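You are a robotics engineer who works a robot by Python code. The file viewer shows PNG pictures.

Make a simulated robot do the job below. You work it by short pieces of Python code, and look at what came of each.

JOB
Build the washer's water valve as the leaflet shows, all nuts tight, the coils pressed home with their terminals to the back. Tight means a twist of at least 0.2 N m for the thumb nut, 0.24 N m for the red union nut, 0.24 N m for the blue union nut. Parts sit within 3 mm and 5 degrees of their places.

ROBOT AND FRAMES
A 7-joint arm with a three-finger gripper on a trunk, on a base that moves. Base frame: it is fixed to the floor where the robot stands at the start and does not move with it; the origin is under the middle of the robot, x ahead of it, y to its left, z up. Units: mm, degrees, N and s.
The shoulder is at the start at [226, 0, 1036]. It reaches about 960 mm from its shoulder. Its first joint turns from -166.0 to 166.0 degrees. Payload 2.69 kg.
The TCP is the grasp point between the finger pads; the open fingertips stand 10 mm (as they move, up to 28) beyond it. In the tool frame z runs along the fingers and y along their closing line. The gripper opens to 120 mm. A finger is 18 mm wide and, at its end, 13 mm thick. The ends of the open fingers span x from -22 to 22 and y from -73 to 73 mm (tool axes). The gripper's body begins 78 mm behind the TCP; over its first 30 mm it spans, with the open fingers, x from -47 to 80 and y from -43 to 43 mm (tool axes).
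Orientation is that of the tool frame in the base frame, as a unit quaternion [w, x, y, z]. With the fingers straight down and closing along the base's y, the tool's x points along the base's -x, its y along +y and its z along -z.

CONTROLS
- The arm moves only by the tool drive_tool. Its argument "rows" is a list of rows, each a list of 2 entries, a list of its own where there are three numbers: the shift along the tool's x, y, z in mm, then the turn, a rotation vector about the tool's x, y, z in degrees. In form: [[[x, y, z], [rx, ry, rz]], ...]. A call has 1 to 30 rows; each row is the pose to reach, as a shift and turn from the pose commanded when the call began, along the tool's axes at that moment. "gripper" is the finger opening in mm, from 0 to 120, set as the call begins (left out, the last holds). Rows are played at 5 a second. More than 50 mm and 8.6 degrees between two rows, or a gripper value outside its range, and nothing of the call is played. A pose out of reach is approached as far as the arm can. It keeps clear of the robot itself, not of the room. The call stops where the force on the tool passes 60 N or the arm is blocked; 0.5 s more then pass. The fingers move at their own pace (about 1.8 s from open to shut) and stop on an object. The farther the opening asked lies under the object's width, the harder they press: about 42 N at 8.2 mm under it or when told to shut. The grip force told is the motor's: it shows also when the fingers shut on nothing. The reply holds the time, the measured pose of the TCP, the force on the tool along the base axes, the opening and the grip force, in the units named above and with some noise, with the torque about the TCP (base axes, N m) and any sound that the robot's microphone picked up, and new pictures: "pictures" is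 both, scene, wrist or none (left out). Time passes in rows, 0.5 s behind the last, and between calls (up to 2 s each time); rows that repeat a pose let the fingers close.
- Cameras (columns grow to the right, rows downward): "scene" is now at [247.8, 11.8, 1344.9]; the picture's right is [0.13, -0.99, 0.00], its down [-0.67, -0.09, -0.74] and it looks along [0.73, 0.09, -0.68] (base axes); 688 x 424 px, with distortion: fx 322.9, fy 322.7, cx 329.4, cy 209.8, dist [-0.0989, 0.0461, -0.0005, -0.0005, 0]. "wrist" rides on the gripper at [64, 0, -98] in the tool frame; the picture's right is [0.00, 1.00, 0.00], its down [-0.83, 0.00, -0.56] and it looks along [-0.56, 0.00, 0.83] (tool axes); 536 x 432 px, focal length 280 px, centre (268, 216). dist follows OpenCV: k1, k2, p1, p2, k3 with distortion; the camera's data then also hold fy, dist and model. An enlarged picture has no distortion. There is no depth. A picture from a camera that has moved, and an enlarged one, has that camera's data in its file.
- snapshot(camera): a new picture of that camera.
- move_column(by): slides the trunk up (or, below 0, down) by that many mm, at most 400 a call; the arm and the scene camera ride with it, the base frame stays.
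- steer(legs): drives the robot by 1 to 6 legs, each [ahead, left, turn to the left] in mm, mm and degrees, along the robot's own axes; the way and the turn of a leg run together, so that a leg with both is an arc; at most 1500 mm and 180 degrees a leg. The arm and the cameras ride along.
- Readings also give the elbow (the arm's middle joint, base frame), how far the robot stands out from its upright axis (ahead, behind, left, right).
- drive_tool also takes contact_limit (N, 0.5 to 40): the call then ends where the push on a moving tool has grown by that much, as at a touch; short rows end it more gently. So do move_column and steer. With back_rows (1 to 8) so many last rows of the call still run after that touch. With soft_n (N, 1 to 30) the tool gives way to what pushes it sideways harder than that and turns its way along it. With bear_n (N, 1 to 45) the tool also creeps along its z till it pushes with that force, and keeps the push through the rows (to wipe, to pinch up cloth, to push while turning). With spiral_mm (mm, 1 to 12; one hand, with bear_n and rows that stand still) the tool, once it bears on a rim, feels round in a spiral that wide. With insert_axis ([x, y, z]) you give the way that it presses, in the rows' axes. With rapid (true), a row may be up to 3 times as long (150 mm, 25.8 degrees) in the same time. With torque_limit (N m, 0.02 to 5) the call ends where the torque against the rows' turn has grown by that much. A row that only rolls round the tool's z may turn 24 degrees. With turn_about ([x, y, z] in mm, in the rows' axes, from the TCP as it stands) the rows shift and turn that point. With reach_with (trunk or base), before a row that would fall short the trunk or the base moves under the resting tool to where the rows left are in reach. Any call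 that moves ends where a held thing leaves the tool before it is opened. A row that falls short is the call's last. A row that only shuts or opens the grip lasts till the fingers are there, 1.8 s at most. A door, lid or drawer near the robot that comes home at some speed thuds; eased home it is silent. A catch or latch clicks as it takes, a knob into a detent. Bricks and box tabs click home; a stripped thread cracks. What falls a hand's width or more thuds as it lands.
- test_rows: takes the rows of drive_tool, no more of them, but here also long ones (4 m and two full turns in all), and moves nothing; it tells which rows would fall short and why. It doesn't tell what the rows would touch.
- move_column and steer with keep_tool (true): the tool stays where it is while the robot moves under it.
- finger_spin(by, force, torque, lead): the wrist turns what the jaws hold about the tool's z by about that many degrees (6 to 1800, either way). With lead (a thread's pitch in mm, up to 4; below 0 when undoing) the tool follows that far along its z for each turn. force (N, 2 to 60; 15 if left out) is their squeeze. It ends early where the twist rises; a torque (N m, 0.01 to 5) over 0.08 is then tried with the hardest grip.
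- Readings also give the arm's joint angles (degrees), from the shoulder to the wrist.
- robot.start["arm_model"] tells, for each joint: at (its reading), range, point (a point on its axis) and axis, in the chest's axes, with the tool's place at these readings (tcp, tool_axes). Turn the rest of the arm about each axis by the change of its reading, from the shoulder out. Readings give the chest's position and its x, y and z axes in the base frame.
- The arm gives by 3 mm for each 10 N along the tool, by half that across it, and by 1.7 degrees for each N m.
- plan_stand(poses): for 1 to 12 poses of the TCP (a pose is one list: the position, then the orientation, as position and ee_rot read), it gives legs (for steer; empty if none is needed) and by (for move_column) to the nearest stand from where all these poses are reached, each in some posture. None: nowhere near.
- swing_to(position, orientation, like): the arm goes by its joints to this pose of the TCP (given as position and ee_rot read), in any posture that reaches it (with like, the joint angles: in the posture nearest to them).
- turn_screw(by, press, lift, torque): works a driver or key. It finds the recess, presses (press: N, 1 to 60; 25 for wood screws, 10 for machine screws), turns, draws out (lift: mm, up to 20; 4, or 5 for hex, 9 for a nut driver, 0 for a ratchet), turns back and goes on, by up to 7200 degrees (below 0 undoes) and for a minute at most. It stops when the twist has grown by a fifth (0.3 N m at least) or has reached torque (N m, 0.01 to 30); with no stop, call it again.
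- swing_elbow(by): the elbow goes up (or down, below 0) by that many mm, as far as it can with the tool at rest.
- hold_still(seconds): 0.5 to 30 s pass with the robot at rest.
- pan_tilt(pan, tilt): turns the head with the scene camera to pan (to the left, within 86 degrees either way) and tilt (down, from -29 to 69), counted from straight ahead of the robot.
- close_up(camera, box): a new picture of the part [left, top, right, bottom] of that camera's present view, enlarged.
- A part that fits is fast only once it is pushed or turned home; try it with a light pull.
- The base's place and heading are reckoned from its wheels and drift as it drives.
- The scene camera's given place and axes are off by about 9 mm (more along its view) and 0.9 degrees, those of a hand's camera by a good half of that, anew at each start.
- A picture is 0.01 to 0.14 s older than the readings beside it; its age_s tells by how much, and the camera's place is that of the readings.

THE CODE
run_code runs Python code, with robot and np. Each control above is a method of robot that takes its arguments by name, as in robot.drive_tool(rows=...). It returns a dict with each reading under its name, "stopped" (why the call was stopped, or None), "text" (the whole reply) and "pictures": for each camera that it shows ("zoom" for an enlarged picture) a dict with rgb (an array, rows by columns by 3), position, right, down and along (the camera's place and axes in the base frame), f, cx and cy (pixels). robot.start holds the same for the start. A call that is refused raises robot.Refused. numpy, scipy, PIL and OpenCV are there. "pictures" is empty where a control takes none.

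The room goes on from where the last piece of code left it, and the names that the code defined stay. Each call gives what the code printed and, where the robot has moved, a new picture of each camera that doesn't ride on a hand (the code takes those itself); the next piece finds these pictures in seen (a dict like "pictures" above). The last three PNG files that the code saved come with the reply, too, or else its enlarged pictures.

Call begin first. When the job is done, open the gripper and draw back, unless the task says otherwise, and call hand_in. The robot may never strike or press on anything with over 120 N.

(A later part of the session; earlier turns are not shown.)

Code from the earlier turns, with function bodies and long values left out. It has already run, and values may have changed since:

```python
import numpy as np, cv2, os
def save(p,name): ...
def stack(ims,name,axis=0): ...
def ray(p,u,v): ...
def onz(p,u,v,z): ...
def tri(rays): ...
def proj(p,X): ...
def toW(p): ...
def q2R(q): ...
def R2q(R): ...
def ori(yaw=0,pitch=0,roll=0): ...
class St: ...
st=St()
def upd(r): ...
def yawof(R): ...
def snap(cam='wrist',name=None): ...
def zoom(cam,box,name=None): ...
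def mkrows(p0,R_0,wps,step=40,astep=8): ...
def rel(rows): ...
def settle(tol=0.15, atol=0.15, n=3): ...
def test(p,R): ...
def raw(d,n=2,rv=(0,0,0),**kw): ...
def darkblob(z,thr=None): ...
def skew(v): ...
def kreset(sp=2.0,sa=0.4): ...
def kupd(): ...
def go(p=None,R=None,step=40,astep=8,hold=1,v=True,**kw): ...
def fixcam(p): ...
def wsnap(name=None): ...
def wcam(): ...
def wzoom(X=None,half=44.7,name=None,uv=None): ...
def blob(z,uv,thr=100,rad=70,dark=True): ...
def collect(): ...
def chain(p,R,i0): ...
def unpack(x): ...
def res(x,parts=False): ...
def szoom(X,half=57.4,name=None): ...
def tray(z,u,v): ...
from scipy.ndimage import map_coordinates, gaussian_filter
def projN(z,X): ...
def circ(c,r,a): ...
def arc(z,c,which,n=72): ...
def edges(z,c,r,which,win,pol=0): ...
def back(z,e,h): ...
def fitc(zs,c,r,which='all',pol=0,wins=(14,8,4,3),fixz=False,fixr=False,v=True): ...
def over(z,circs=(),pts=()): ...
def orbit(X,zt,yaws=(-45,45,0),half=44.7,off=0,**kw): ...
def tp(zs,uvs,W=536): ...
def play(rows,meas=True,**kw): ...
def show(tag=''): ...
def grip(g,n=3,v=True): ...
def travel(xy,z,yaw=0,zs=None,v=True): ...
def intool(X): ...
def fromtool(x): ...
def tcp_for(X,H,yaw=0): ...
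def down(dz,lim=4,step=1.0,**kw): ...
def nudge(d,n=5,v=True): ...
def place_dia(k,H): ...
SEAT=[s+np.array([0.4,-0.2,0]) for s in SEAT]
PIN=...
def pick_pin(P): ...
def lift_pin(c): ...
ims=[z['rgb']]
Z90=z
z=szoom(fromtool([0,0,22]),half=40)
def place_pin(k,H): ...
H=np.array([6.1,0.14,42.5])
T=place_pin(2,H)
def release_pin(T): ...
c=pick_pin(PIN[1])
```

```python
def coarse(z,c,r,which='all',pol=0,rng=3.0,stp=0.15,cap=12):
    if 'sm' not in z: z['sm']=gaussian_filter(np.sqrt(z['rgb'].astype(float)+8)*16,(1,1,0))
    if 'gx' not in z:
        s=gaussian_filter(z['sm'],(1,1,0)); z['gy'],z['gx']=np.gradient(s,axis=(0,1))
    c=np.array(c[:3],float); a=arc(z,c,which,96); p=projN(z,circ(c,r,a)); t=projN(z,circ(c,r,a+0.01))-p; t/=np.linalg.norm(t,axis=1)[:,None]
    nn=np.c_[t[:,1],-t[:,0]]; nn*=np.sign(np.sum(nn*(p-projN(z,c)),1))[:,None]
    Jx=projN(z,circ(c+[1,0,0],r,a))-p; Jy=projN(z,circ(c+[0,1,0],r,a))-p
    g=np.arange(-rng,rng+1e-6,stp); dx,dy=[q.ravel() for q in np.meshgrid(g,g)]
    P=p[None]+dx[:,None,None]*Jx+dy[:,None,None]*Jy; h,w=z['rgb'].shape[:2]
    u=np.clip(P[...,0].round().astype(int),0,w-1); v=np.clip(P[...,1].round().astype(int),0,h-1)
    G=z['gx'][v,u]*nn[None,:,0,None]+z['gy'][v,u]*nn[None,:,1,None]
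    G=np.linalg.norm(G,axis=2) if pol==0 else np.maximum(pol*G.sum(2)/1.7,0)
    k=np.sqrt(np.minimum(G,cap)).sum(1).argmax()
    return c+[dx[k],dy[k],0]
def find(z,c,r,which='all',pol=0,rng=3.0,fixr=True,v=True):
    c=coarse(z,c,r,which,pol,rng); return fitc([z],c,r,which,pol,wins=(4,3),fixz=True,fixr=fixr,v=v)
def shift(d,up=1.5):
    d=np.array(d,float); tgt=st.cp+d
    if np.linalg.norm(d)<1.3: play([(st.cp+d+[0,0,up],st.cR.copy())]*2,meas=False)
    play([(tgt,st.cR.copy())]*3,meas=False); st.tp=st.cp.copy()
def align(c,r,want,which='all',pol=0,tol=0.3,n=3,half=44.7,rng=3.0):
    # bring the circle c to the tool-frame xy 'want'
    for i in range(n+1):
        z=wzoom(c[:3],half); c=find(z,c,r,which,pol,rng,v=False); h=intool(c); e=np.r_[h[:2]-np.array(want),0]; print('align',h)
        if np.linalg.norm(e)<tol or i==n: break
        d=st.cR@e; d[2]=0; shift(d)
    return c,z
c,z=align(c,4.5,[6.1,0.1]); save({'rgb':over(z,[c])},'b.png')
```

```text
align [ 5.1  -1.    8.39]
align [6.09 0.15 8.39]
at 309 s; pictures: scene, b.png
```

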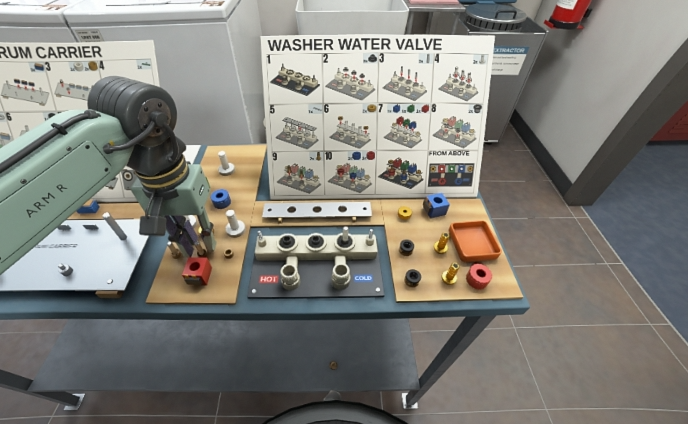

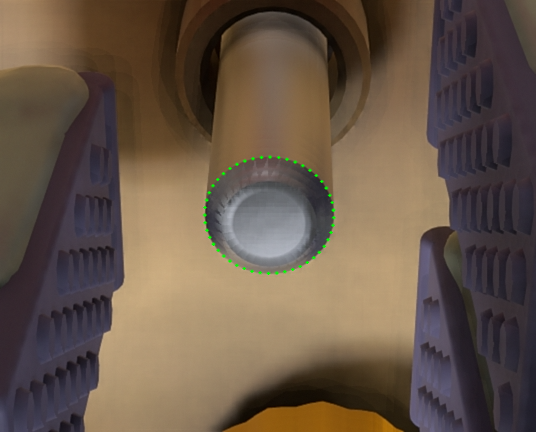

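```python
def lift_pin(c):
    h=intool(c); grip(6)
    go(st.cp+[0,0,14],None,step=3,v=False); go(st.cp+[0,0,50],None,step=15,hold=2,v=False)
    z=wzoom(fromtool(h+[0,0,14]),half=52); ct=find(z,fromtool(h),4.5,rng=1.5)
    cb=find(z,ct[:3]-[0,0,33],4.5,'near',rng=2); print('top',intool(ct),'bot',intool(cb))
    save({'rgb':over(z,[ct,cb])},'b.png'); return intool(ct),intool(cb)
def place_pin(k,H):
    T=SEAT[k]+[0,0,13.3]
    p=tcp_for(T+[0,0,40],H); travel(p,p[2],0,v=False)
    z=wzoom(T); c=find(z,T,5.2,pol=1,fixr=False); s0=find(z,np.r_[c[:2],895.6],13.3,(-70,70),pol=1,rng=1.5); ims=[over(z,[c,s0])]
    off=c[:2]-s0[:2]
    go(tcp_for(c[:3]+[0,0,12],H),0,step=10,hold=2,v=False); go(tcp_for(c[:3]+[0,0,3],H),0,step=5,hold=2,v=False)
    s1,z=align(s0,13.3,H[:2]-(st.cR.T@np.r_[off,0])[:2],(-70,45),pol=1,half=52,tol=0.35); ims.append(over(z,[s1]))
    for i in range(14):
        F=nudge([0,0,-1.3],v=False); print(st.cp[2].round(1),F.round(1),end='; ')
        if F[2]>2.5 or np.linalg.norm(F)>6: break
    print('bottom',fromtool(H)); z=wzoom(T); ims.append(z['rgb']); stack(ims,'a.png',1); return T
ht,hb=lift_pin(c); H=np.r_[(ht[:2]+hb[:2])/2,42.5]
T=place_pin(1,H)
```

```text
grip c [696.41 420.6  907.09] p [696.3 418.8 907.4] yaw 0.1 tilt [ 0.1 -0.1] F m[-0.2  0.3 -0.1] M [-0.03  0.02 -0.02] gap 8.8 gf 28.2 | 
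fit [690.21 420.59 962.95   4.5 ] n [63] med res 0.04
fit [689.84 420.92 929.95   4.5 ] n [33] med res 0.02
top [ 6.07 -0.06  8.39] bot [ 6.44  0.27 41.39]
fit [699.99 223.71 903.3    5.22] n [68] med res 0.11
fit [700.66 223.61 895.6   13.3 ] n [36] med res 0.00
align [ 6.68 -0.31 53.3 ]
align [ 5.17 -0.23 53.3 ]
align [ 5.22  0.73 53.3 ]
align [ 6.17 -0.29 53.3 ]
947.6 [ 0.1 -0.1 -0.3]; 946.3 [ 0.1  0.2 -0. ]; 945.0 [ 0.4  0.1 -0.2]; 943.7 [-0.3  0.1 -0.1]; 942.4 [-0.  -0.1  0.2]; 941.1 [ 0.1  0.2 -0.3]; 939.8 [ 0.2 -0.1  0. ]; 938.5 [-0.4  0.2 -0.3]; 937.2 [0.1 0.1 0. ]; 935.9 [-0.1 -0.2 -0. ]; 934.6 [0.5 0.1 2.2]; 933.3 [0.1 0.4 7.8]; bottom [699.79 223.96 890.8 ]
at 345 s; pictures: scene, b.png, a.png
```

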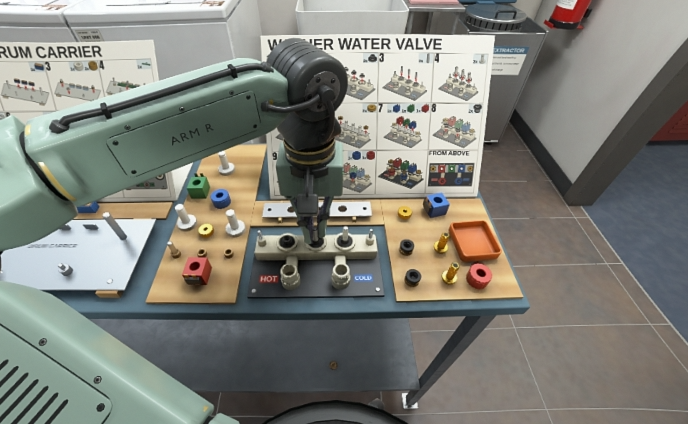

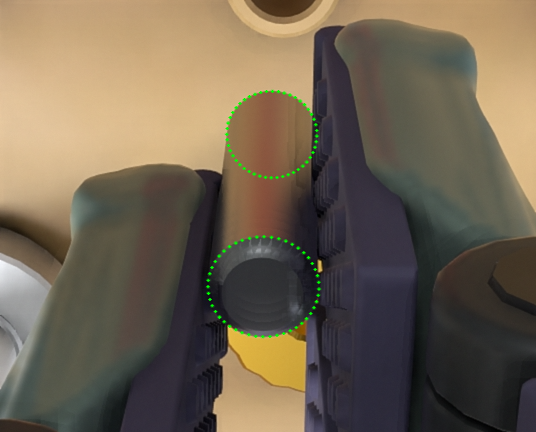

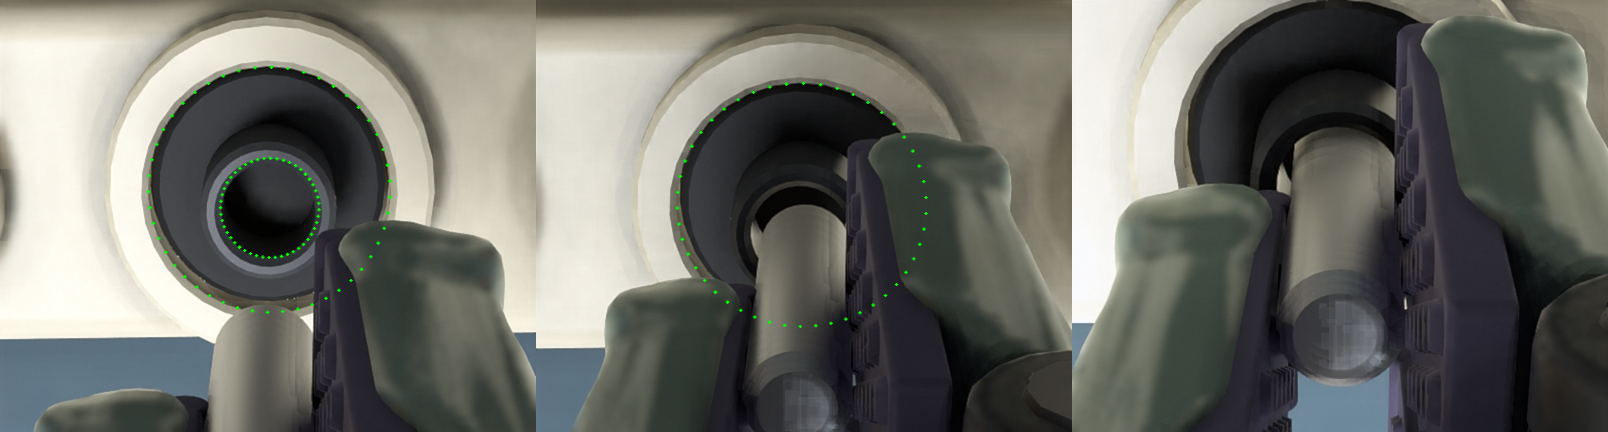

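```python
def shift(d,up=3.0):
    d=np.array(d,float); tgt=st.cp+d
    rows=[(tgt,st.cR.copy())]*3
    if np.linalg.norm(d)<2.5: rows=[(tgt+[0,0,up],st.cR.copy())]*2+rows
    play(rows,meas=False); st.tp=st.cp.copy()
def release_pin(T,up=1.2):
    nudge([0,0,up]); grip(22)
    go(st.cp+[0,0,30],0,step=6,hold=2,v=False)
    z=wzoom(T+[0,0,12]); c=find(z,T+[0,0,23.5],4.5); save({'rgb':over(z,[c])},'b.png')
def pick_pin(P):
    P=np.array([P[0],P[1],900.5])
    travel([P[0]+6.5,P[1]],945,0,zs=975,v=False); grip(24,v=False)
    z=wzoom(P); c=find(z,P-[0,0,1.8],4.5); ims=[over(z,[c])]
    go([c[0]+6.3,c[1],907],0,step=6,contact_limit=4,hold=2)
    c,z=align(c,4.5,[6.1,0.1],tol=0.45); ims.append(over(z,[c]))
    stack(ims,'a.png',1); return c
release_pin(T,2.0); c=pick_pin(PIN[0])
```

```text
nudge c [706.04 223.86 935.3 ] p [706.6 222.4 935.4] Fm [0.5 0.1 3.2] M [-0.03  0.01  0.02] gap 8.8
grip c [706.04 223.86 935.3 ] p [706.5 224.1 934.3] yaw 0.1 tilt [0.1 0.1] F m[ 0.   0.1 -0.1] M [-0.01 -0.03  0.01] gap 21.6 gf 0.1 | 
fit [699.79 224.02 926.8    4.5 ] n [68] med res 0.04
fit [688.89 468.47 898.7    4.5 ] n [70] med res 0.03
go c [695.36 468.59 907.05] p [696.4 469.4 907.2] yaw 0.1 tilt [0.1 0.2] F m[ 0.1  0.  -0.2] M [0.04 0.   0.  ] gap 23.7 gf 0.1 | 
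align [ 7.04 -0.42  8.35]
align [5.95 0.71 8.35]
align [ 5.65 -0.05  8.35]
align [ 5.6  -0.01  8.35]
at 361 s; pictures: scene, b.png, a.png
```

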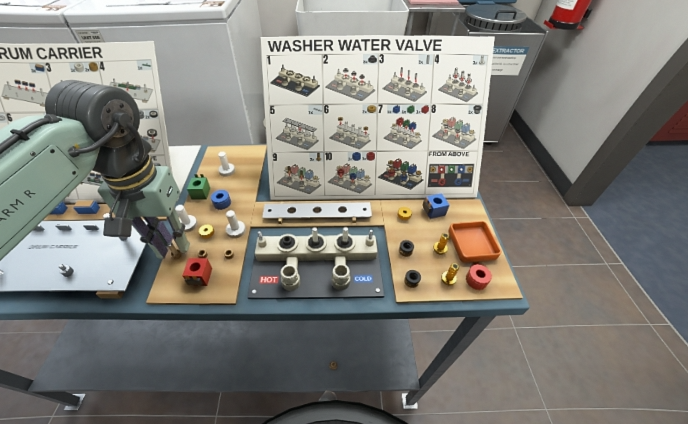

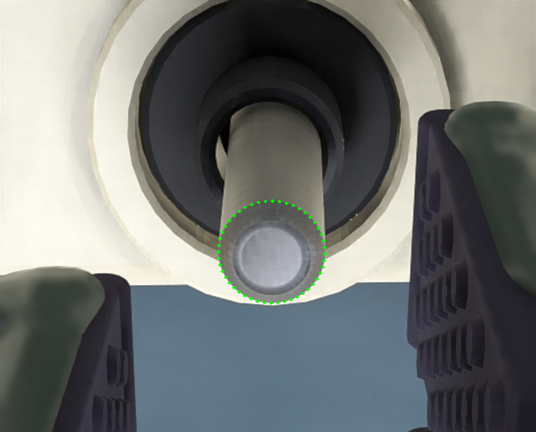

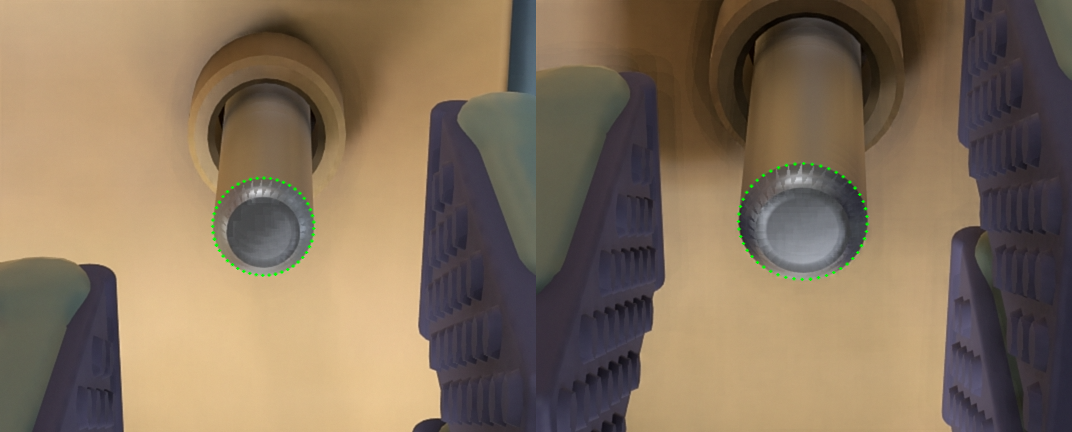

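```python
ht,hb=lift_pin(c); H=np.r_[(ht[:2]+hb[:2])/2,42.5]
assert abs(hb[0]-ht[0])<1.2 and 8.2<st.gap<9.3
T=place_pin(0,H)
```

```text
grip c [695.02 468.53 907.05] p [694.4 468.3 907.3] yaw 0.1 tilt [-0.   0.2] F m[ 0.  -0.5  0.2] M [0.03 0.01 0.02] gap 8.9 gf 11.8 | 
fit [689.37 468.72 962.58   4.5 ] n [63] med res 0.06
fit [688.95 468.58 929.58   4.5 ] n [35] med res 0.01
top [5.53 0.21 8.35] bot [ 5.95  0.08 41.35]
fit [698.45 270.59 903.3    5.21] n [70] med res 0.10
fit [698.38 270.81 895.6   13.3 ] n [36] med res 0.00
align [ 5.41  1.79 53.2 ]
align [ 5.39  0.02 53.2 ]
align [ 6.14  0.88 53.2 ]
align [ 6.06 -0.4  53.2 ]
947.5 [ 0.1 -0.3 -0.3]; 946.2 [-0.1 -0.3  0.2]; 944.9 [-0.1 -0.1 -0.2]; 943.6 [ 0.1 -0.2  0.9]; 942.3 [0.3 0.2 3.4]; bottom [698.89 272.15 899.8 ]
at 383 s; pictures: scene, b.png, a.png
```

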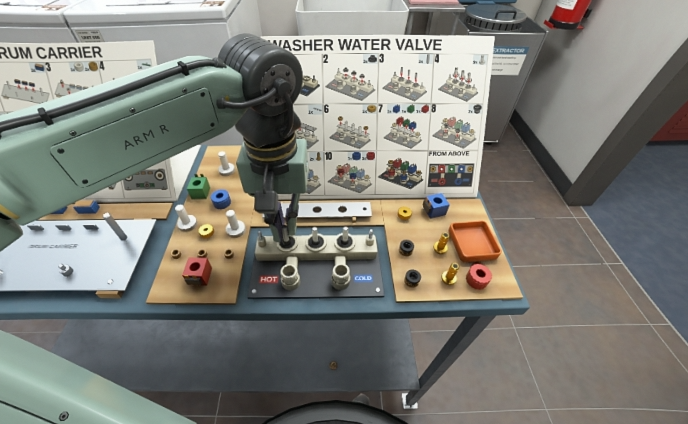

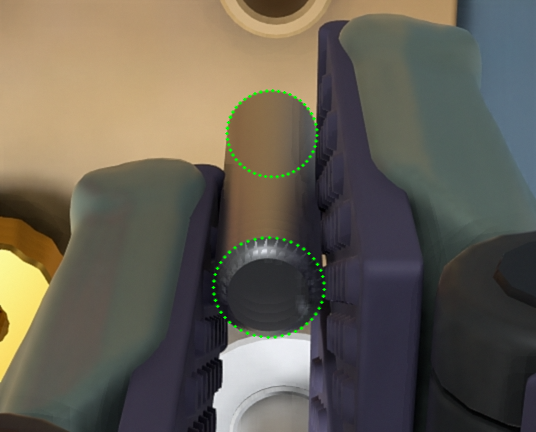

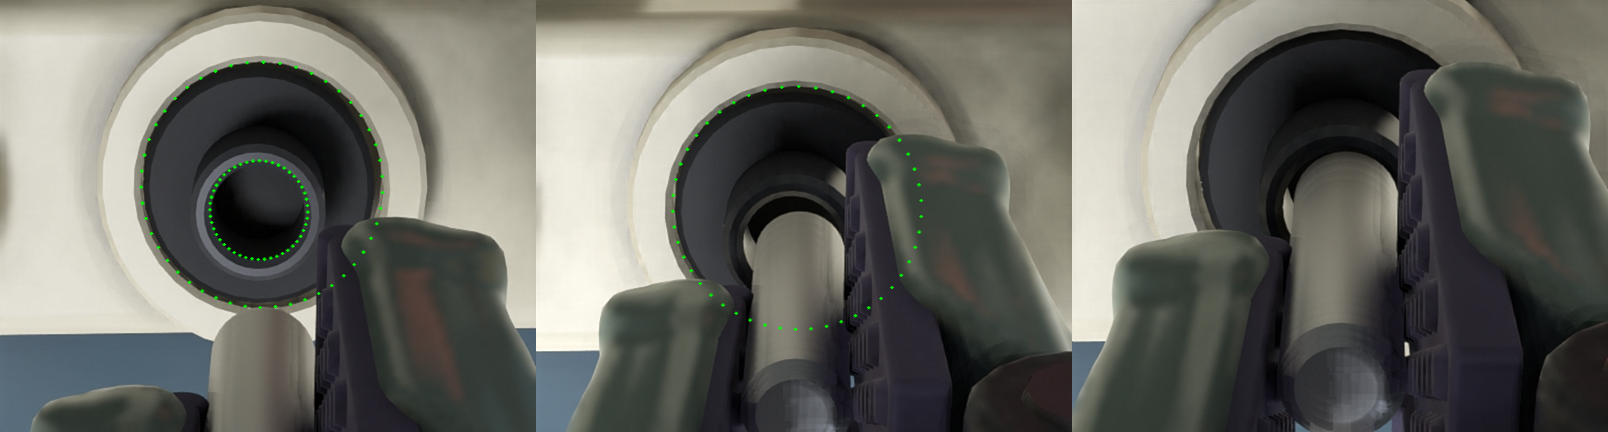

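```python
F=nudge([-0.6,-0.9,0.3])
for i in range(8):
    F=nudge([0,0,-1.2])
    if F[2]>2.0 or np.linalg.norm(F)>6: break
z=wzoom(T,name='a.png')
```

```text
nudge c [704.03 271.1  942.6 ] p [702.9 270.2 943.1] Fm [ 0.4  0.2 -0.3] M [0.01 0.03 0.01] gap 8.9
nudge c [704.03 271.1  941.4 ] p [703.4 270.5 941.6] Fm [0.3 0.1 0.1] M [0. 0. 0.] gap 8.9
nudge c [704.03 271.1  940.2 ] p [703.2 270.9 939.8] Fm [0.3 0.1 0.4] M [ 0.02  0.02 -0.01] gap 8.9
nudge c [704.03 271.1  939.  ] p [703.6 270.2 939.5] Fm [0.6 0.3 0.6] M [-0.01  0.02  0.01] gap 8.9
nudge c [704.03 271.1  937.8 ] p [703.4 270.4 937.7] Fm [0.8 0.3 0.3] M [ 0.    0.   -0.01] gap 8.9
nudge c [704.03 271.1  936.6 ] p [704.2 271.3 936.9] Fm [0.8 0.1 0.3] M [ 0.02 -0.03  0.01] gap 8.9
nudge c [704.03 271.1  935.4 ] p [704.6 271.8 936.3] Fm [0.6 0.4 0.8] M [-0.01  0.01 -0.02] gap 8.9
nudge c [704.03 271.1  934.2 ] p [704.6 271.8 936. ] Fm [0.2 0.1 4.6] M [-0.    0.03  0.03] gap 8.9
at 398 s; pictures: scene, a.png
```

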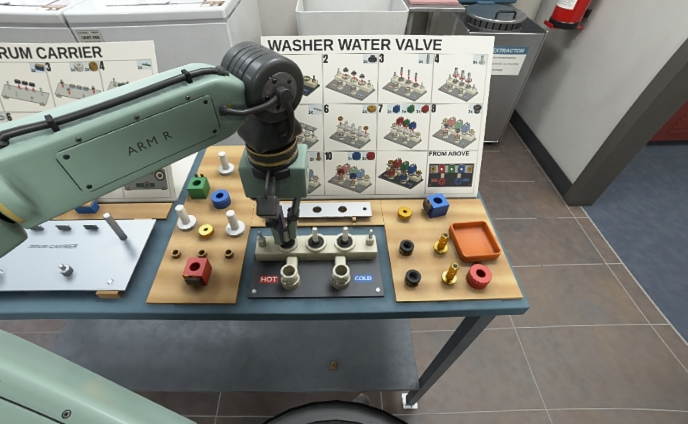

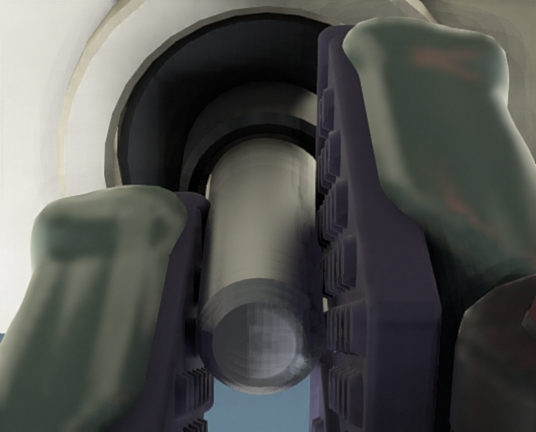

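```python
release_pin(T,1.4)
travel([746,374],975,0,zs=990); grip(70,v=False)
zT=orbit([746,374,895],975,half=52)
stack([z['rgb'] for z in zT],'a.png',1)
z=szoom([746,374,890],name='c.png')
```

```text
nudge c [704.03 271.1  935.6 ] p [704.6 271.8 936.3] Fm [-0.1  0.1  0.9] M [ 0.03  0.04 -0.03] gap 8.9
grip c [704.03 271.1  935.6 ] p [704.6 271.8 936.3] yaw 0.1 tilt [0.1 0.2] F m[ 0.2 -0.   0. ] M [-0.05 -0.02  0.  ] gap 22.1 gf 0.1 | 
fit [698.93 272.39 926.8    4.5 ] n [68] med res 0.04
go c [745.96 374.07 975.04] p [745.7 374.6 975.3] yaw 0.1 tilt [0.1 0.2] F m[ 0.8 -0.  -0.5] M [-0.03 -0.02  0.  ] gap 22.1 gf 0.0 |
at 414 s; pictures: scene, b.png, a.png, c.png
```

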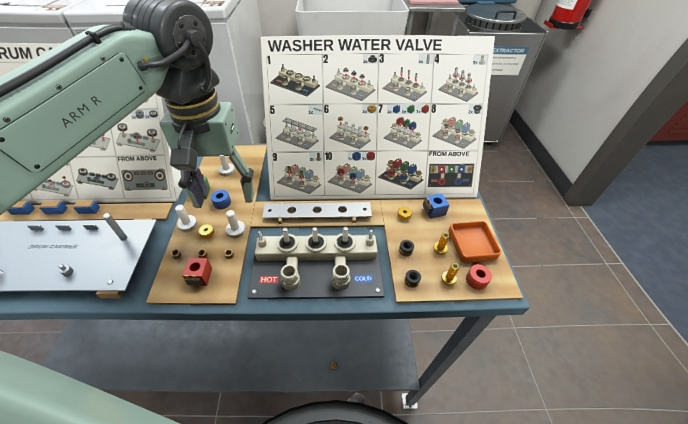

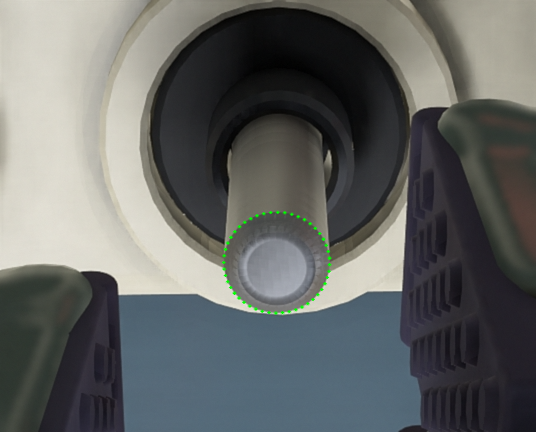

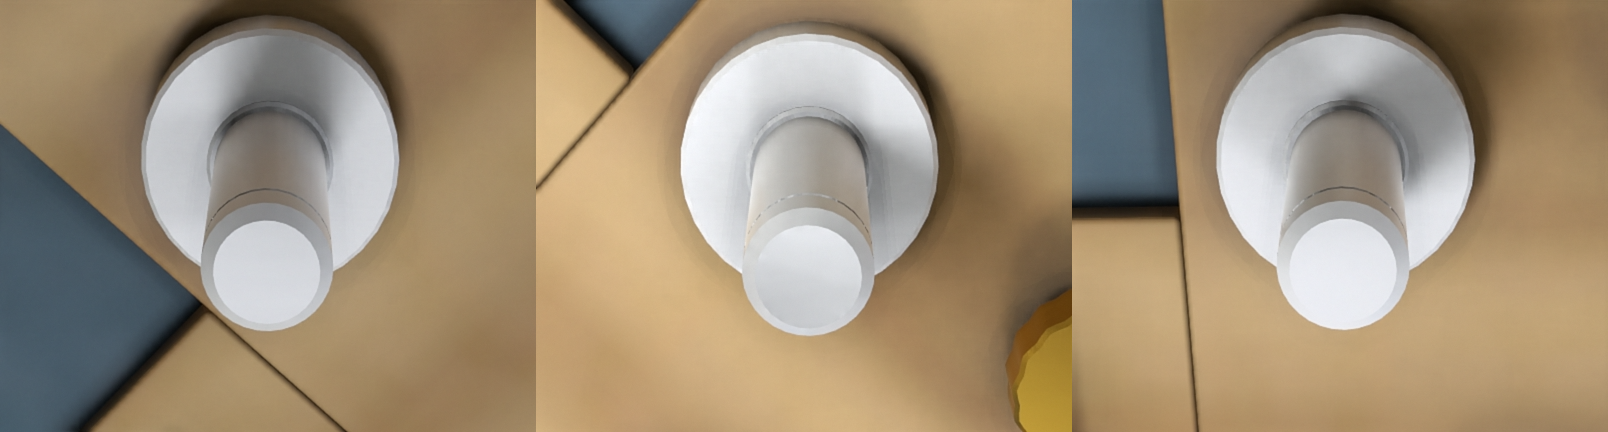

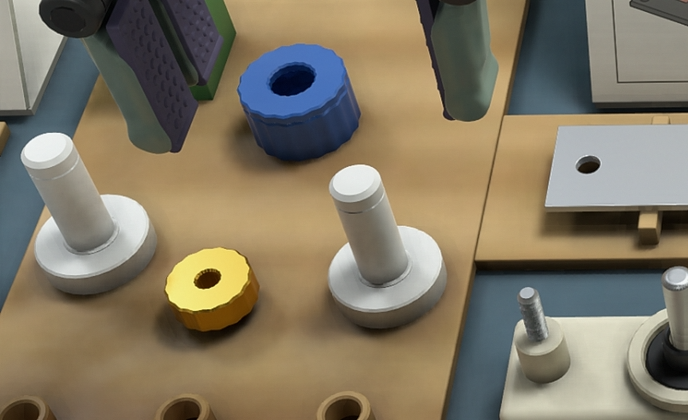

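```python
c=tp(zT,[(266,272),(809,276),(1343,270)])
t1=fitc(zT,c,5.8,wins=(5,3),pol=-1); t2=fitc(zT,t1[:3]-[0,0,1.5],7.2,wins=(6,3),pol=-1)
t3=fitc(zT,[t1[0],t1[1],876],17,(-110,110),wins=(12,6,3),pol=-1)
t4=fitc(zT,[t1[0],t1[1],866],17.5,(-50,50),wins=(8,4,3),fixr=True)
stack([over(z,[t1,t2,t3,t4]) for z in zT],'a.png',1)
```

```text
tri [745.39 374.48 915.88] [0.19, 0.02, 0.2]
fit [745.52 374.43 916.13   6.03] n [72, 38, 49] med res 0.05
fit [745.49 374.43 914.66   7.52] n [62, 63, 63] med res 0.07
fit [745.59 374.41 875.13  17.54] n [35, 36, 35] med res 0.12
fit [745.4  374.49 868.07  17.5 ] n [36, 32, 35] med res 0.08
at 414 s; pictures: a.png
```

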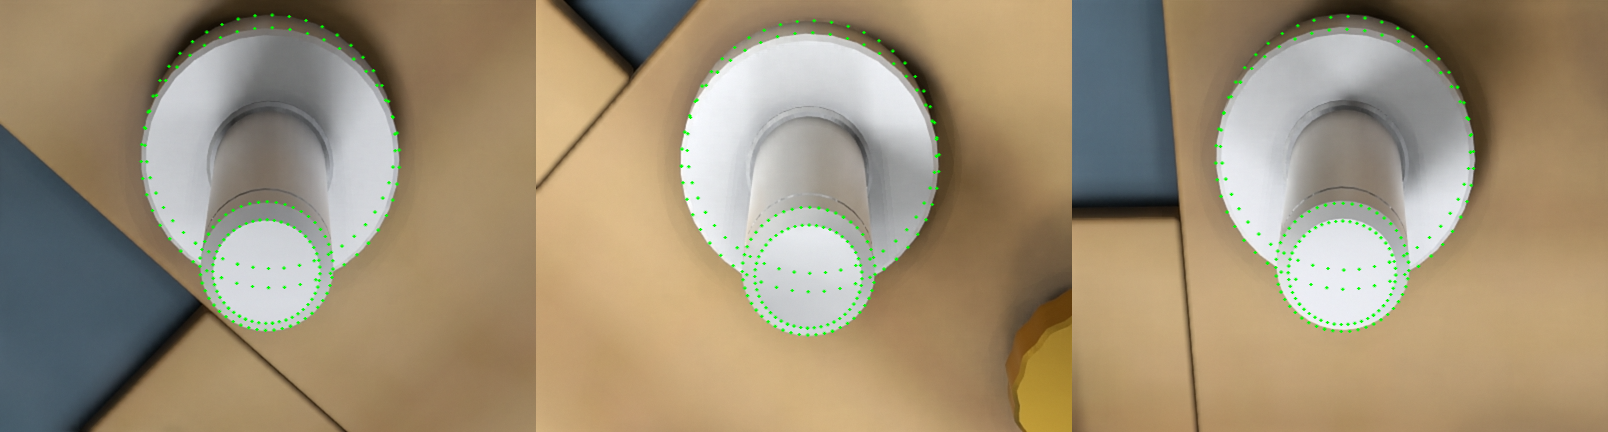

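```python
def pick_tube(P,zs=985,lift=62):
    P=np.array([P[0],P[1],914.5])
    travel([P[0],P[1]-0.8],960,0,zs=zs,v=False); grip(27,v=False)
    z=wzoom(P); c=find(z,P,7.5,pol=-1,rng=5); ims=[over(z,[c])]
    go([c[0]-0.4,c[1]-0.8,916],0,step=8,contact_limit=4,hold=2)
    c,z=align(c,7.5,[-0.4,0.7],pol=-1,tol=0.6,n=2,half=52); ims.append(over(z,[c]))
    h=intool(c); grip(9.5)
    go(st.cp+[0,0,10],None,step=3,v=False); go(st.cp+[0,0,lift],None,step=15,hold=2,v=False)
    z=wzoom(fromtool(h+[0,0,22]),half=75); ct=find(z,fromtool(h),7.5,rng=1.5,pol=-1)
    cb=find(z,ct[:3]-[0,0,39.4],17.54,(-45,30),rng=2,pol=-1); print('top',intool(ct),'flange',intool(cb))
    ims.append(over(z,[ct,cb])); stack(ims,'a.png',1); return intool(ct),intool(cb)
ht,hb=pick_tube([745.5,374.4])
```

```text
fit [745.97 375.25 914.5    7.5 ] n [29] med res 0.01
go c [745.62 374.37 916.  ] p [746.1 373.5 916. ] yaw 0.1 tilt [0. 0.] F m[ 0.2 -0.2 -0.3] M [ 0.02  0.03 -0.04] gap 27.1 gf 0.1 | 
align [0.11 0.2  1.5 ]
align [-0.63  0.21  1.5 ]
grip c [745.1  373.87 916.  ] p [746.3 374.  915.6] yaw 0.1 tilt [0. 0.] F m[0.3 0.1 0.4] M [-0.01 -0.03 -0.01] gap 13.7 gf 17.7 | 
fit [745.45 374.65 986.54   7.5 ] n [50] med res 0.07
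fit [745.67 374.33 947.14  17.54] n [12] med res 0.06
top [-0.56  0.78  1.5 ] flange [-0.77  0.46 40.9 ]
at 425 s; pictures: scene, a.png
```

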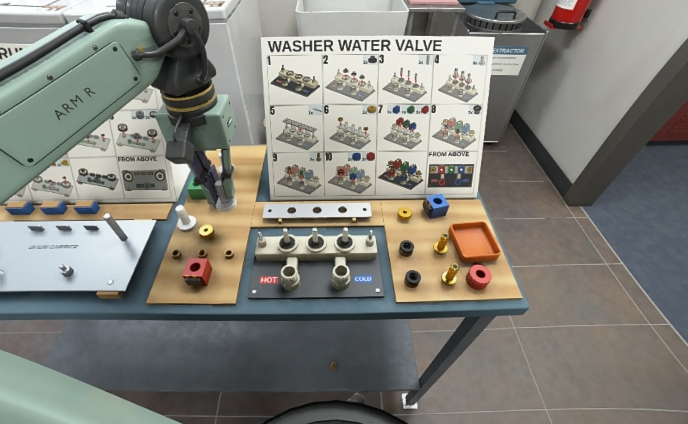

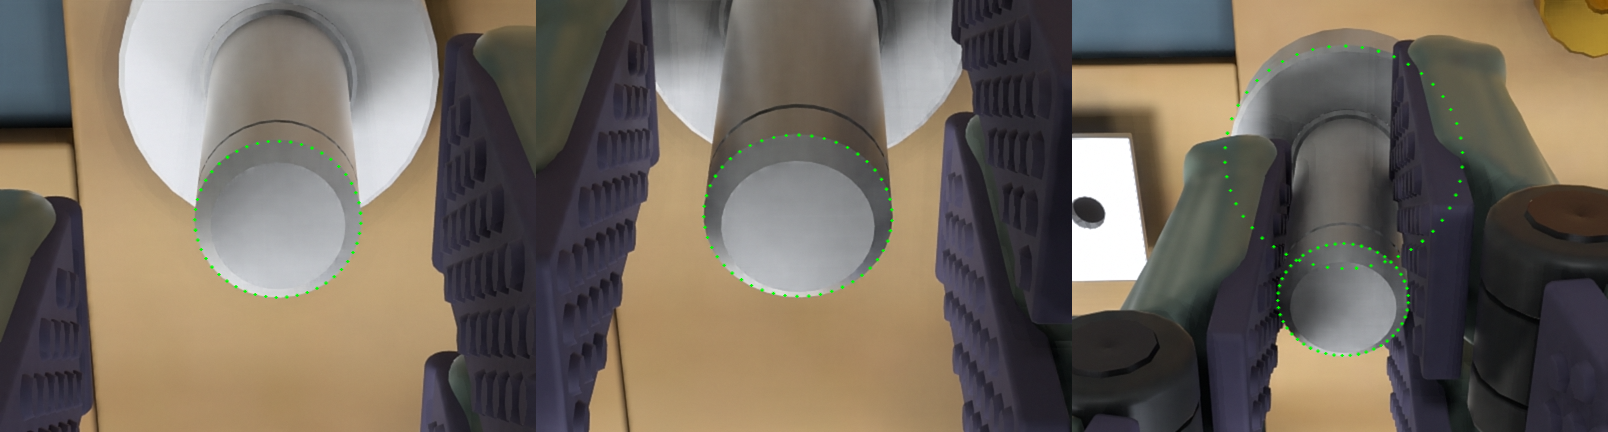

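```python
def descend(zend,stp=1.3,fz=2.5,fl=4,mx=60):
    out=[]
    for i in range(mx):
        if st.cp[2]<=zend: break
        F=nudge([0,0,-stp],n=3,v=False); out.append('%.1f:%s'%(st.cp[2],F.round(1)))
        if F[2]>fz or np.linalg.norm(F[:2])>fl: break
    print(' '.join(out)); return F
def place_tube(k,H):
    S=SEAT[k].copy(); Pt=np.r_[S[:2],926.8]
    p=tcp_for(np.r_[S[:2],945],H)+[26,0,0]; travel(p,p[2],0,zs=1005,v=False)
    z=wzoom(S+[0,0,20],half=60); c=find(z,Pt,4.5); s0=find(z,np.r_[S[:2],895.6],13.3,(-75,75),pol=1); ims=[over(z,[c,s0])]
    off=c[:2]-s0[:2]; print('plunger off',off)
    go(tcp_for(np.r_[c[:2],945],H),0,step=10,hold=1,v=False); go(tcp_for(np.r_[c[:2],932],H),0,step=5,hold=2,v=False)
    s1,z=align(s0,13.3,H[:2]-(st.cR.T@np.r_[off*0.6,0])[:2],(-55,40),pol=1,half=52,tol=0.45,n=2); ims.append(over(z,[s1]))
    F=descend(895+H[2]-2,stp=1.5)
    print('bottom',fromtool(H)); z=wzoom(S+[-5,0,20],half=75); ims.append(z['rgb']); stack(ims,'a.png',1)
H=np.array([-0.6,0.7,50.3]); place_tube(2,H)
```

```text
fit [700.88 175.23 926.8    4.5 ] n [65] med res 0.02
fit [701.52 175.67 895.6   13.3 ] n [36] med res 0.04
plunger off [-0.64 -0.44]
align [-1.43  0.56 86.76]
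align [-0.46  1.62 86.76]
align [-1.66  0.58 86.76]
980.9:[-0.1  0.1 -0.3] 979.4:[0.  0.1 0.3] 977.9:[-0.1 -0.1 -0.2] 976.4:[-0.1 -0.   0. ] 974.9:[-0.1  0.3 -0.3] 973.4:[-0.3  0.1 -0.3] 971.9:[ 0.  -0.1 -0.2] 970.4:[-0.   0.1  0.1] 968.9:[-0.1 -0.1 -0.1] 967.4:[-0.   0.1 -0.6] 965.9:[ 0.4  0.  -0.1] 964.4:[ 0.2 -0.1 -0.1] 962.9:[ 0.2 -0.   0. ] 961.4:[-0.1 -0.2 -0.2] 959.9:[ 0.1 -0.3 -0.1] 958.4:[-0.1 -0.2 -0.1] 956.9:[ 0.1 -0.2 -0.4] 955.4:[-0.1 -0.2  0.2] 953.9:[ 0.1  0.2 -0.2] 952.4:[ 0.8 -0.3  1.8] 950.9:[ 0.2 -0.1 -0.2] 949.4:[ 0.3 -0.2 -0.3] 947.9:[-0.1 -0.  -0. ] 946.4:[ 0.2  0.2 -0.2] 944.9:[0.  0.3 1.8] 943.4:[0.3 0.3 5.3]
bottom [700.77 175.5  893.06]
at 472 s; pictures: scene, a.png
```

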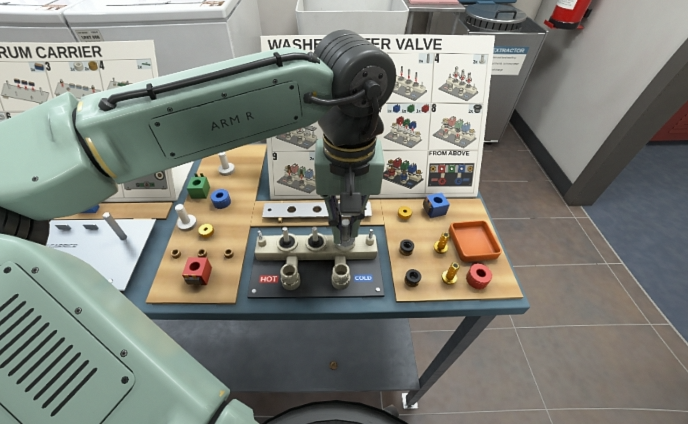

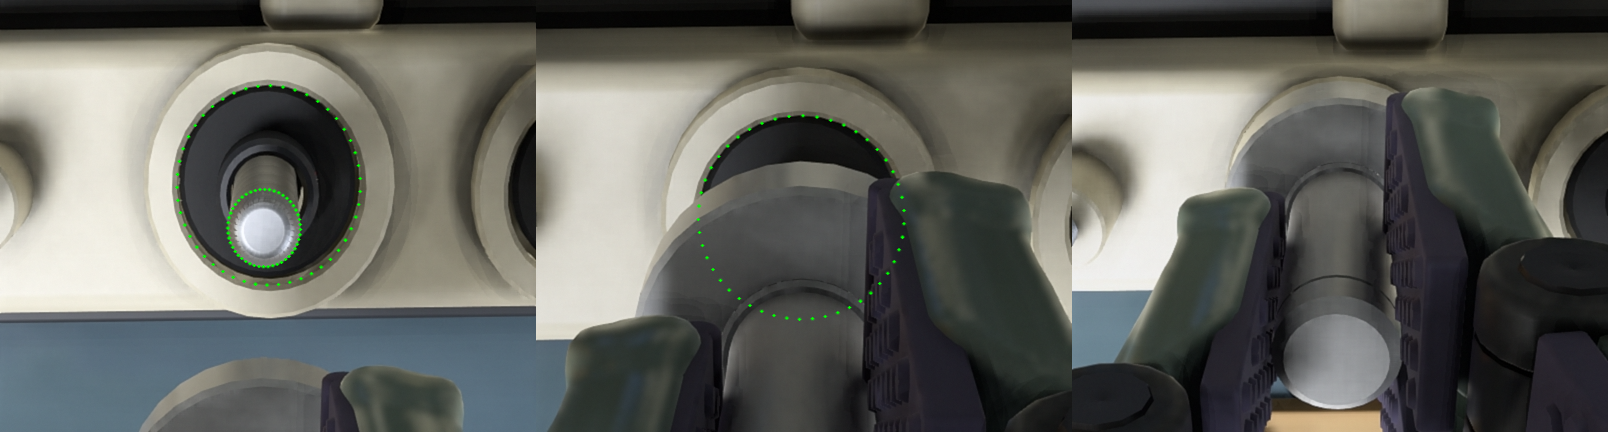

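```python
nudge([0,0,1.8]); grip(27)
go(st.cp+[0,0,40],0,step=6,hold=2,v=False)
X=np.r_[701.5,175.7,943.6]
z=wzoom(X); c=find(z,X,7.5,pol=-1); save({'rgb':over(z,[c])},'a.png')
def meas():
    global c
    z=wzoom(c[:3]); c=find(z,c,7.5,pol=-1,v=False); return c[:2].copy()
rng=np.random.default_rng(0)
def trial(name,fn,n=7):
    E=[]
    for i in range(n):
        a=meas(); d=np.r_[rng.uniform(-0.7,0.7,2),0]; fn(d); E.append(meas()-a)
    E=np.array(E); print(name,'rms',np.sqrt((E**2).mean(0)),E.T.round(1))
def f1(d): shift(d)
def f2(d):
    t=st.cp+d; u=d/np.linalg.norm(d); play([(t-u*2.2,st.cR.copy())]*3,meas=False); play([(t,st.cR.copy())]*3,meas=False)
def f3(d):
    t=st.cp+d; play([(t+[0,0,1.2],st.cR.copy())]*3,meas=False); play([(t,st.cR.copy())]*3,meas=False)
def f4(d):
    play([(st.cp+d/np.linalg.norm(d)*1.1,st.cR.copy())]*3,meas=False)
def f5(d):
    t=st.cp+d; play([(t+[0,0,8],st.cR.copy())]*3,meas=False); play([(t,st.cR.copy())]*4,meas=False)
for n,f in [('z3',f1),('lat2.2',f2),('z1.2',f3),('direct1.1',f4),('z8',f5)]: trial(n,f)
```

```text
nudge c [700.17 174.8  945.16] p [699.1 174.6 946. ] Fm [-0.1 -0.1  0.1] M [0.03 0.01 0.04] gap 13.7
grip c [700.17 174.8  945.16] p [699.1 174.6 946. ] yaw 0.1 tilt [0. 0.] F m[-0.1 -0.2  0. ] M [0.01 0.   0.01] gap 26.7 gf 0.1 | 
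fit [700.52 175.49 943.6    7.5 ] n [54] med res 0.04
z3 rms [0.53 0.49] [[ 0.4 -0.7  0.7  0.1  0.1 -0.6  0.6]
 [ 0.9 -0.  -0.2  0.3 -0.3  0.5 -0.6]]
lat2.2 rms [0.29 0.28] [[-0.5  0.5 -0.3 -0.1 -0.1  0.   0. ]
 [ 0.1 -0.  -0.2  0.6 -0.2  0.1  0. ]]
z1.2 rms [0.51 0.26] [[ 0.2  0.3 -0.7  0.1 -0.1  0.6 -0.9]
 [ 0.2 -0.2  0.3 -0.2  0.5 -0.2 -0.2]]
direct1.1 rms [0.47 0.34] [[ 0.5 -0.3 -0.  -0.  -0.5  0.8 -0.5]
 [ 0.1 -0.1  0.5 -0.5  0.5  0.2 -0.1]]
z8 rms [0.34 0.38] [[ 0.1  0.   0.2  0.6 -0.2 -0.6  0. ]
 [-0.7  0.   0.2 -0.  -0.5  0.5 -0. ]]
at 521 s; pictures: scene, a.png
```

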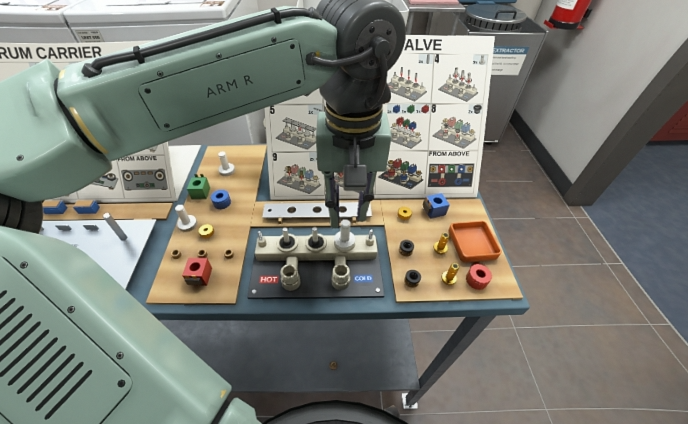

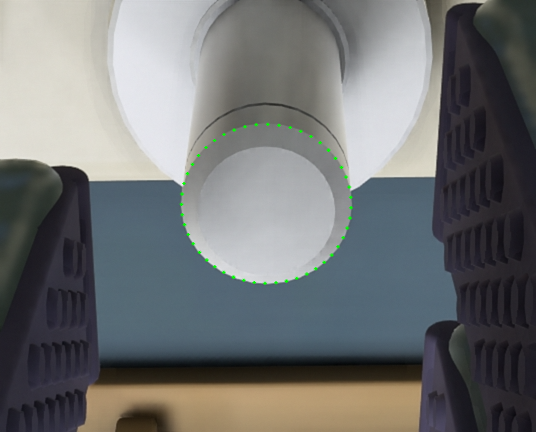

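```python
def measure(c,r,which='all',pol=0,half=44.7,n=4,dz=1.5,rng=3.0):
    # descends n-1 steps of dz while measuring; mean place of the circle
    C=[]
    for i in range(n):
        if i: play([(st.cp+[0,0,-dz],st.cR.copy())]*3,meas=False)
        z=wzoom(c[:3],half); c=find(z,c,r,which,pol,rng,v=False); C.append(c)
    C=np.array(C); m=np.median(C,0)*0.5+C.mean(0)*0.5; st.tp=st.cp.copy(); print('measure',m,'sd',C.std(0)[:2]); return m,z,c
def moveto(p,n=3): play([(np.array(p,float),st.cR.copy())]*n,meas=False); st.tp=st.cp.copy()
def pick_tube(P,zs=985,lift=62):
    P=np.array([P[0],P[1],913.7])
    travel([P[0],P[1]-0.8],960,0,zs=zs,v=False); grip(27,v=False)
    z=wzoom(P); c=find(z,P,7.5,pol=-1,rng=5); ims=[over(z,[c])]
    go([c[0]-0.4,c[1]-0.8,922],0,step=8,contact_limit=4,hold=2)
    m,z,c=measure(c,7.5,pol=-1,half=52); ims.append(over(z,[c]))
    moveto([m[0]-0.1,m[1]-0.7,916])
    h=intool(m); grip(9.5)
    go(st.cp+[0,0,10],None,step=3,v=False); go(st.cp+[0,0,lift],None,step=15,hold=2,v=False)
    z=wzoom(fromtool(h+[0,0,22]),half=75); ct=find(z,fromtool(h),7.5,rng=1.5,pol=-1)
    cb=find(z,ct[:3]-[0,0,39.4],17.54,(-45,30),rng=2,pol=-1); print('top',intool(ct),'flange',intool(cb))
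    ims.append(over(z,[ct,cb])); stack(ims,'b.png',1); return intool(ct),intool(cb)
def place_tube(k,H):
    S=SEAT[k].copy(); Pt=np.r_[S[:2],926.3]
    p=tcp_for(np.r_[S[:2],945],H)+[26,0,0]; travel(p,p[2],0,zs=1005,v=False)
    z=wzoom(S+[0,0,20],half=60); c=find(z,Pt,4.5); s0=find(z,np.r_[S[:2],894.8],13.3,(-75,75),pol=1); ims=[over(z,[c,s0])]
    off=c[:2]-s0[:2]; print('plunger off',off)
    go(tcp_for(np.r_[c[:2],945],H),0,step=10,hold=1,v=False); go(tcp_for(np.r_[c[:2],937],H),0,step=5,hold=2,v=False)
    m,z,s1=measure(s0,13.3,(-55,40),pol=1,half=52); ims.append(over(z,[s1]))
    moveto(tcp_for(np.r_[m[:2]+off*0.7,930],H))
    F=descend(912+H[2],stp=1.5)
    if F[2]<2.5:
        moveto(tcp_for(np.r_[m[:2]+off*0.3,909],H)); F=descend(892+H[2],stp=1.3)
    print('bottom',fromtool(H)); z=wzoom(S+[-5,0,20],half=75); ims.append(z['rgb']); stack(ims,'a.png',1)
ht,hb=pick_tube([758,471.5],zs=1005)
```

```text
fit [758.47 470.83 913.7    7.5 ] n [29] med res 0.00
go c [757.93 469.85 921.93] p [757.4 469.  921.7] yaw 0.1 tilt [0. 0.] F m[ 0.  -0.  -0.2] M [ 0.02  0.02 -0.03] gap 26.7 gf 0.0 | 
measure [758.73 470.4  913.7    7.5 ] sd [0.15 0.07]
grip c [758.63 469.7  916.  ] p [759.8 469.4 914.9] yaw 0.1 tilt [0. 0.] F m[-0.4 -0.2 -0.1] M [ 0.02 -0.    0.01] gap 13.6 gf 16.5 | 
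fit [758.28 470.24 985.84   7.5 ] n [62] med res 0.12
fit [757.82 470.65 946.44  17.54] n [19] med res 0.03
top [0.17 0.68 2.3 ] flange [ 0.63  1.08 41.7 ]
at 535 s; pictures: scene, b.png
```

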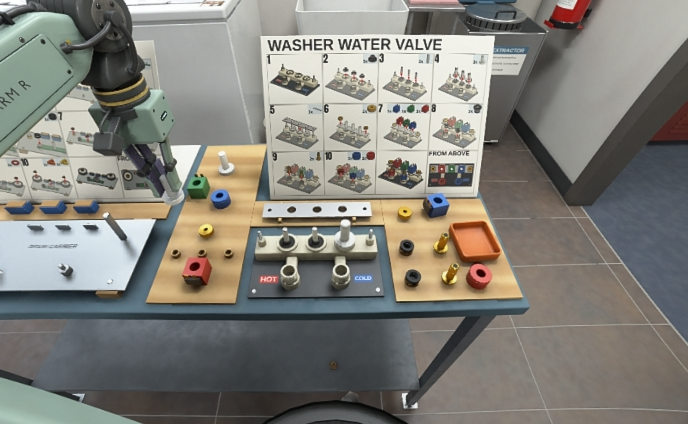

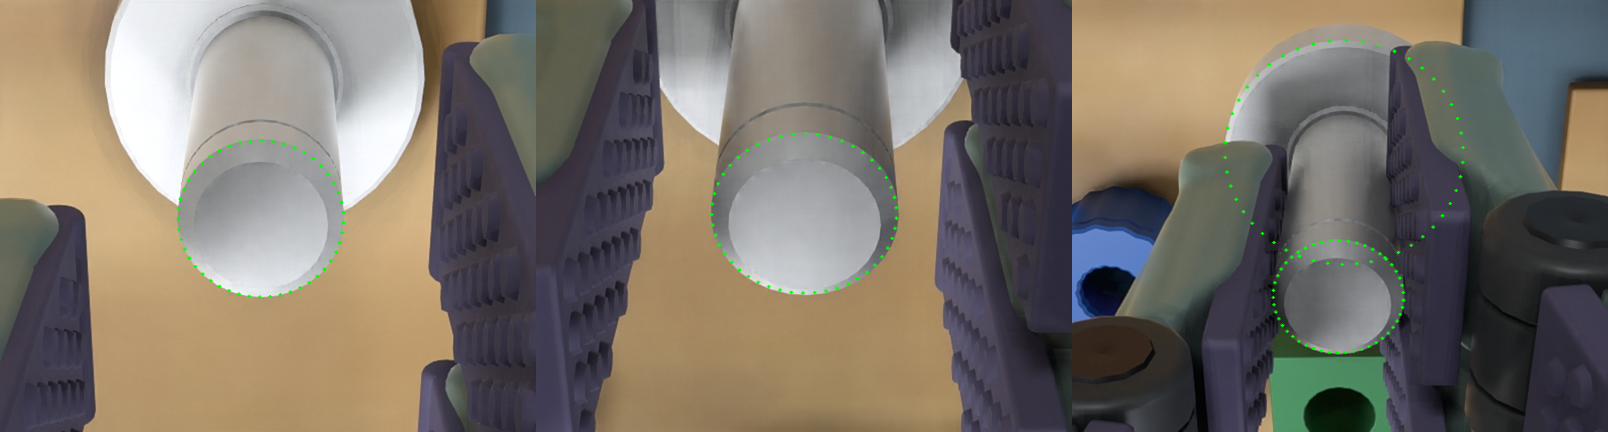

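```python
H=np.array([0.5,1.0,51.]); place_tube(1,H)
```

```text
fit [700.75 224.06 926.3    4.5 ] n [66] med res 0.02
fit [701.14 223.38 894.8   13.3 ] n [36] med res 0.01
plunger off [-0.39  0.69]
measure [700.65 223.26 894.8   13.3 ] sd [0.1  0.09]
979.5:[-0.1 -0.1 -0.2] 978.0:[-0.3  0.  -0.1] 976.5:[-0.   0.1 -0.2] 975.0:[-0.2 -0.2 -0.3] 973.5:[-0.1 -0.3 -0. ] 972.0:[-0.1 -0.1 -0.3] 970.5:[0.2 0.2 0. ] 969.0:[ 0.1 -0.2 -0.7] 967.5:[ 0.3 -0.1 -0.2] 966.0:[-0.1 -0.1 -0.2] 964.5:[ 0.1  0.1 -0.1] 963.0:[ 0.1  0.1 -0.1]
958.7:[-0.2 -0.  -0.1] 957.4:[-0.4  0.  -0.2] 956.1:[-0.2  0.1 -0.2] 954.8:[ 0.2 -0.1 -0.3] 953.5:[-0.1  0.2 -0.4] 952.2:[-0.3  0.2 -0.1] 950.9:[-0.2  0.  -0.5] 949.6:[ 0.   0.1 -0.2] 948.3:[0.  0.1 0.1] 947.0:[-0.1  0.  -0.4] 945.7:[ 0.1 -0.  -0. ] 944.4:[ 0.  -0.2  2.6]
bottom [700.53 223.46 893.4 ]
at 580 s; pictures: scene, a.png
```

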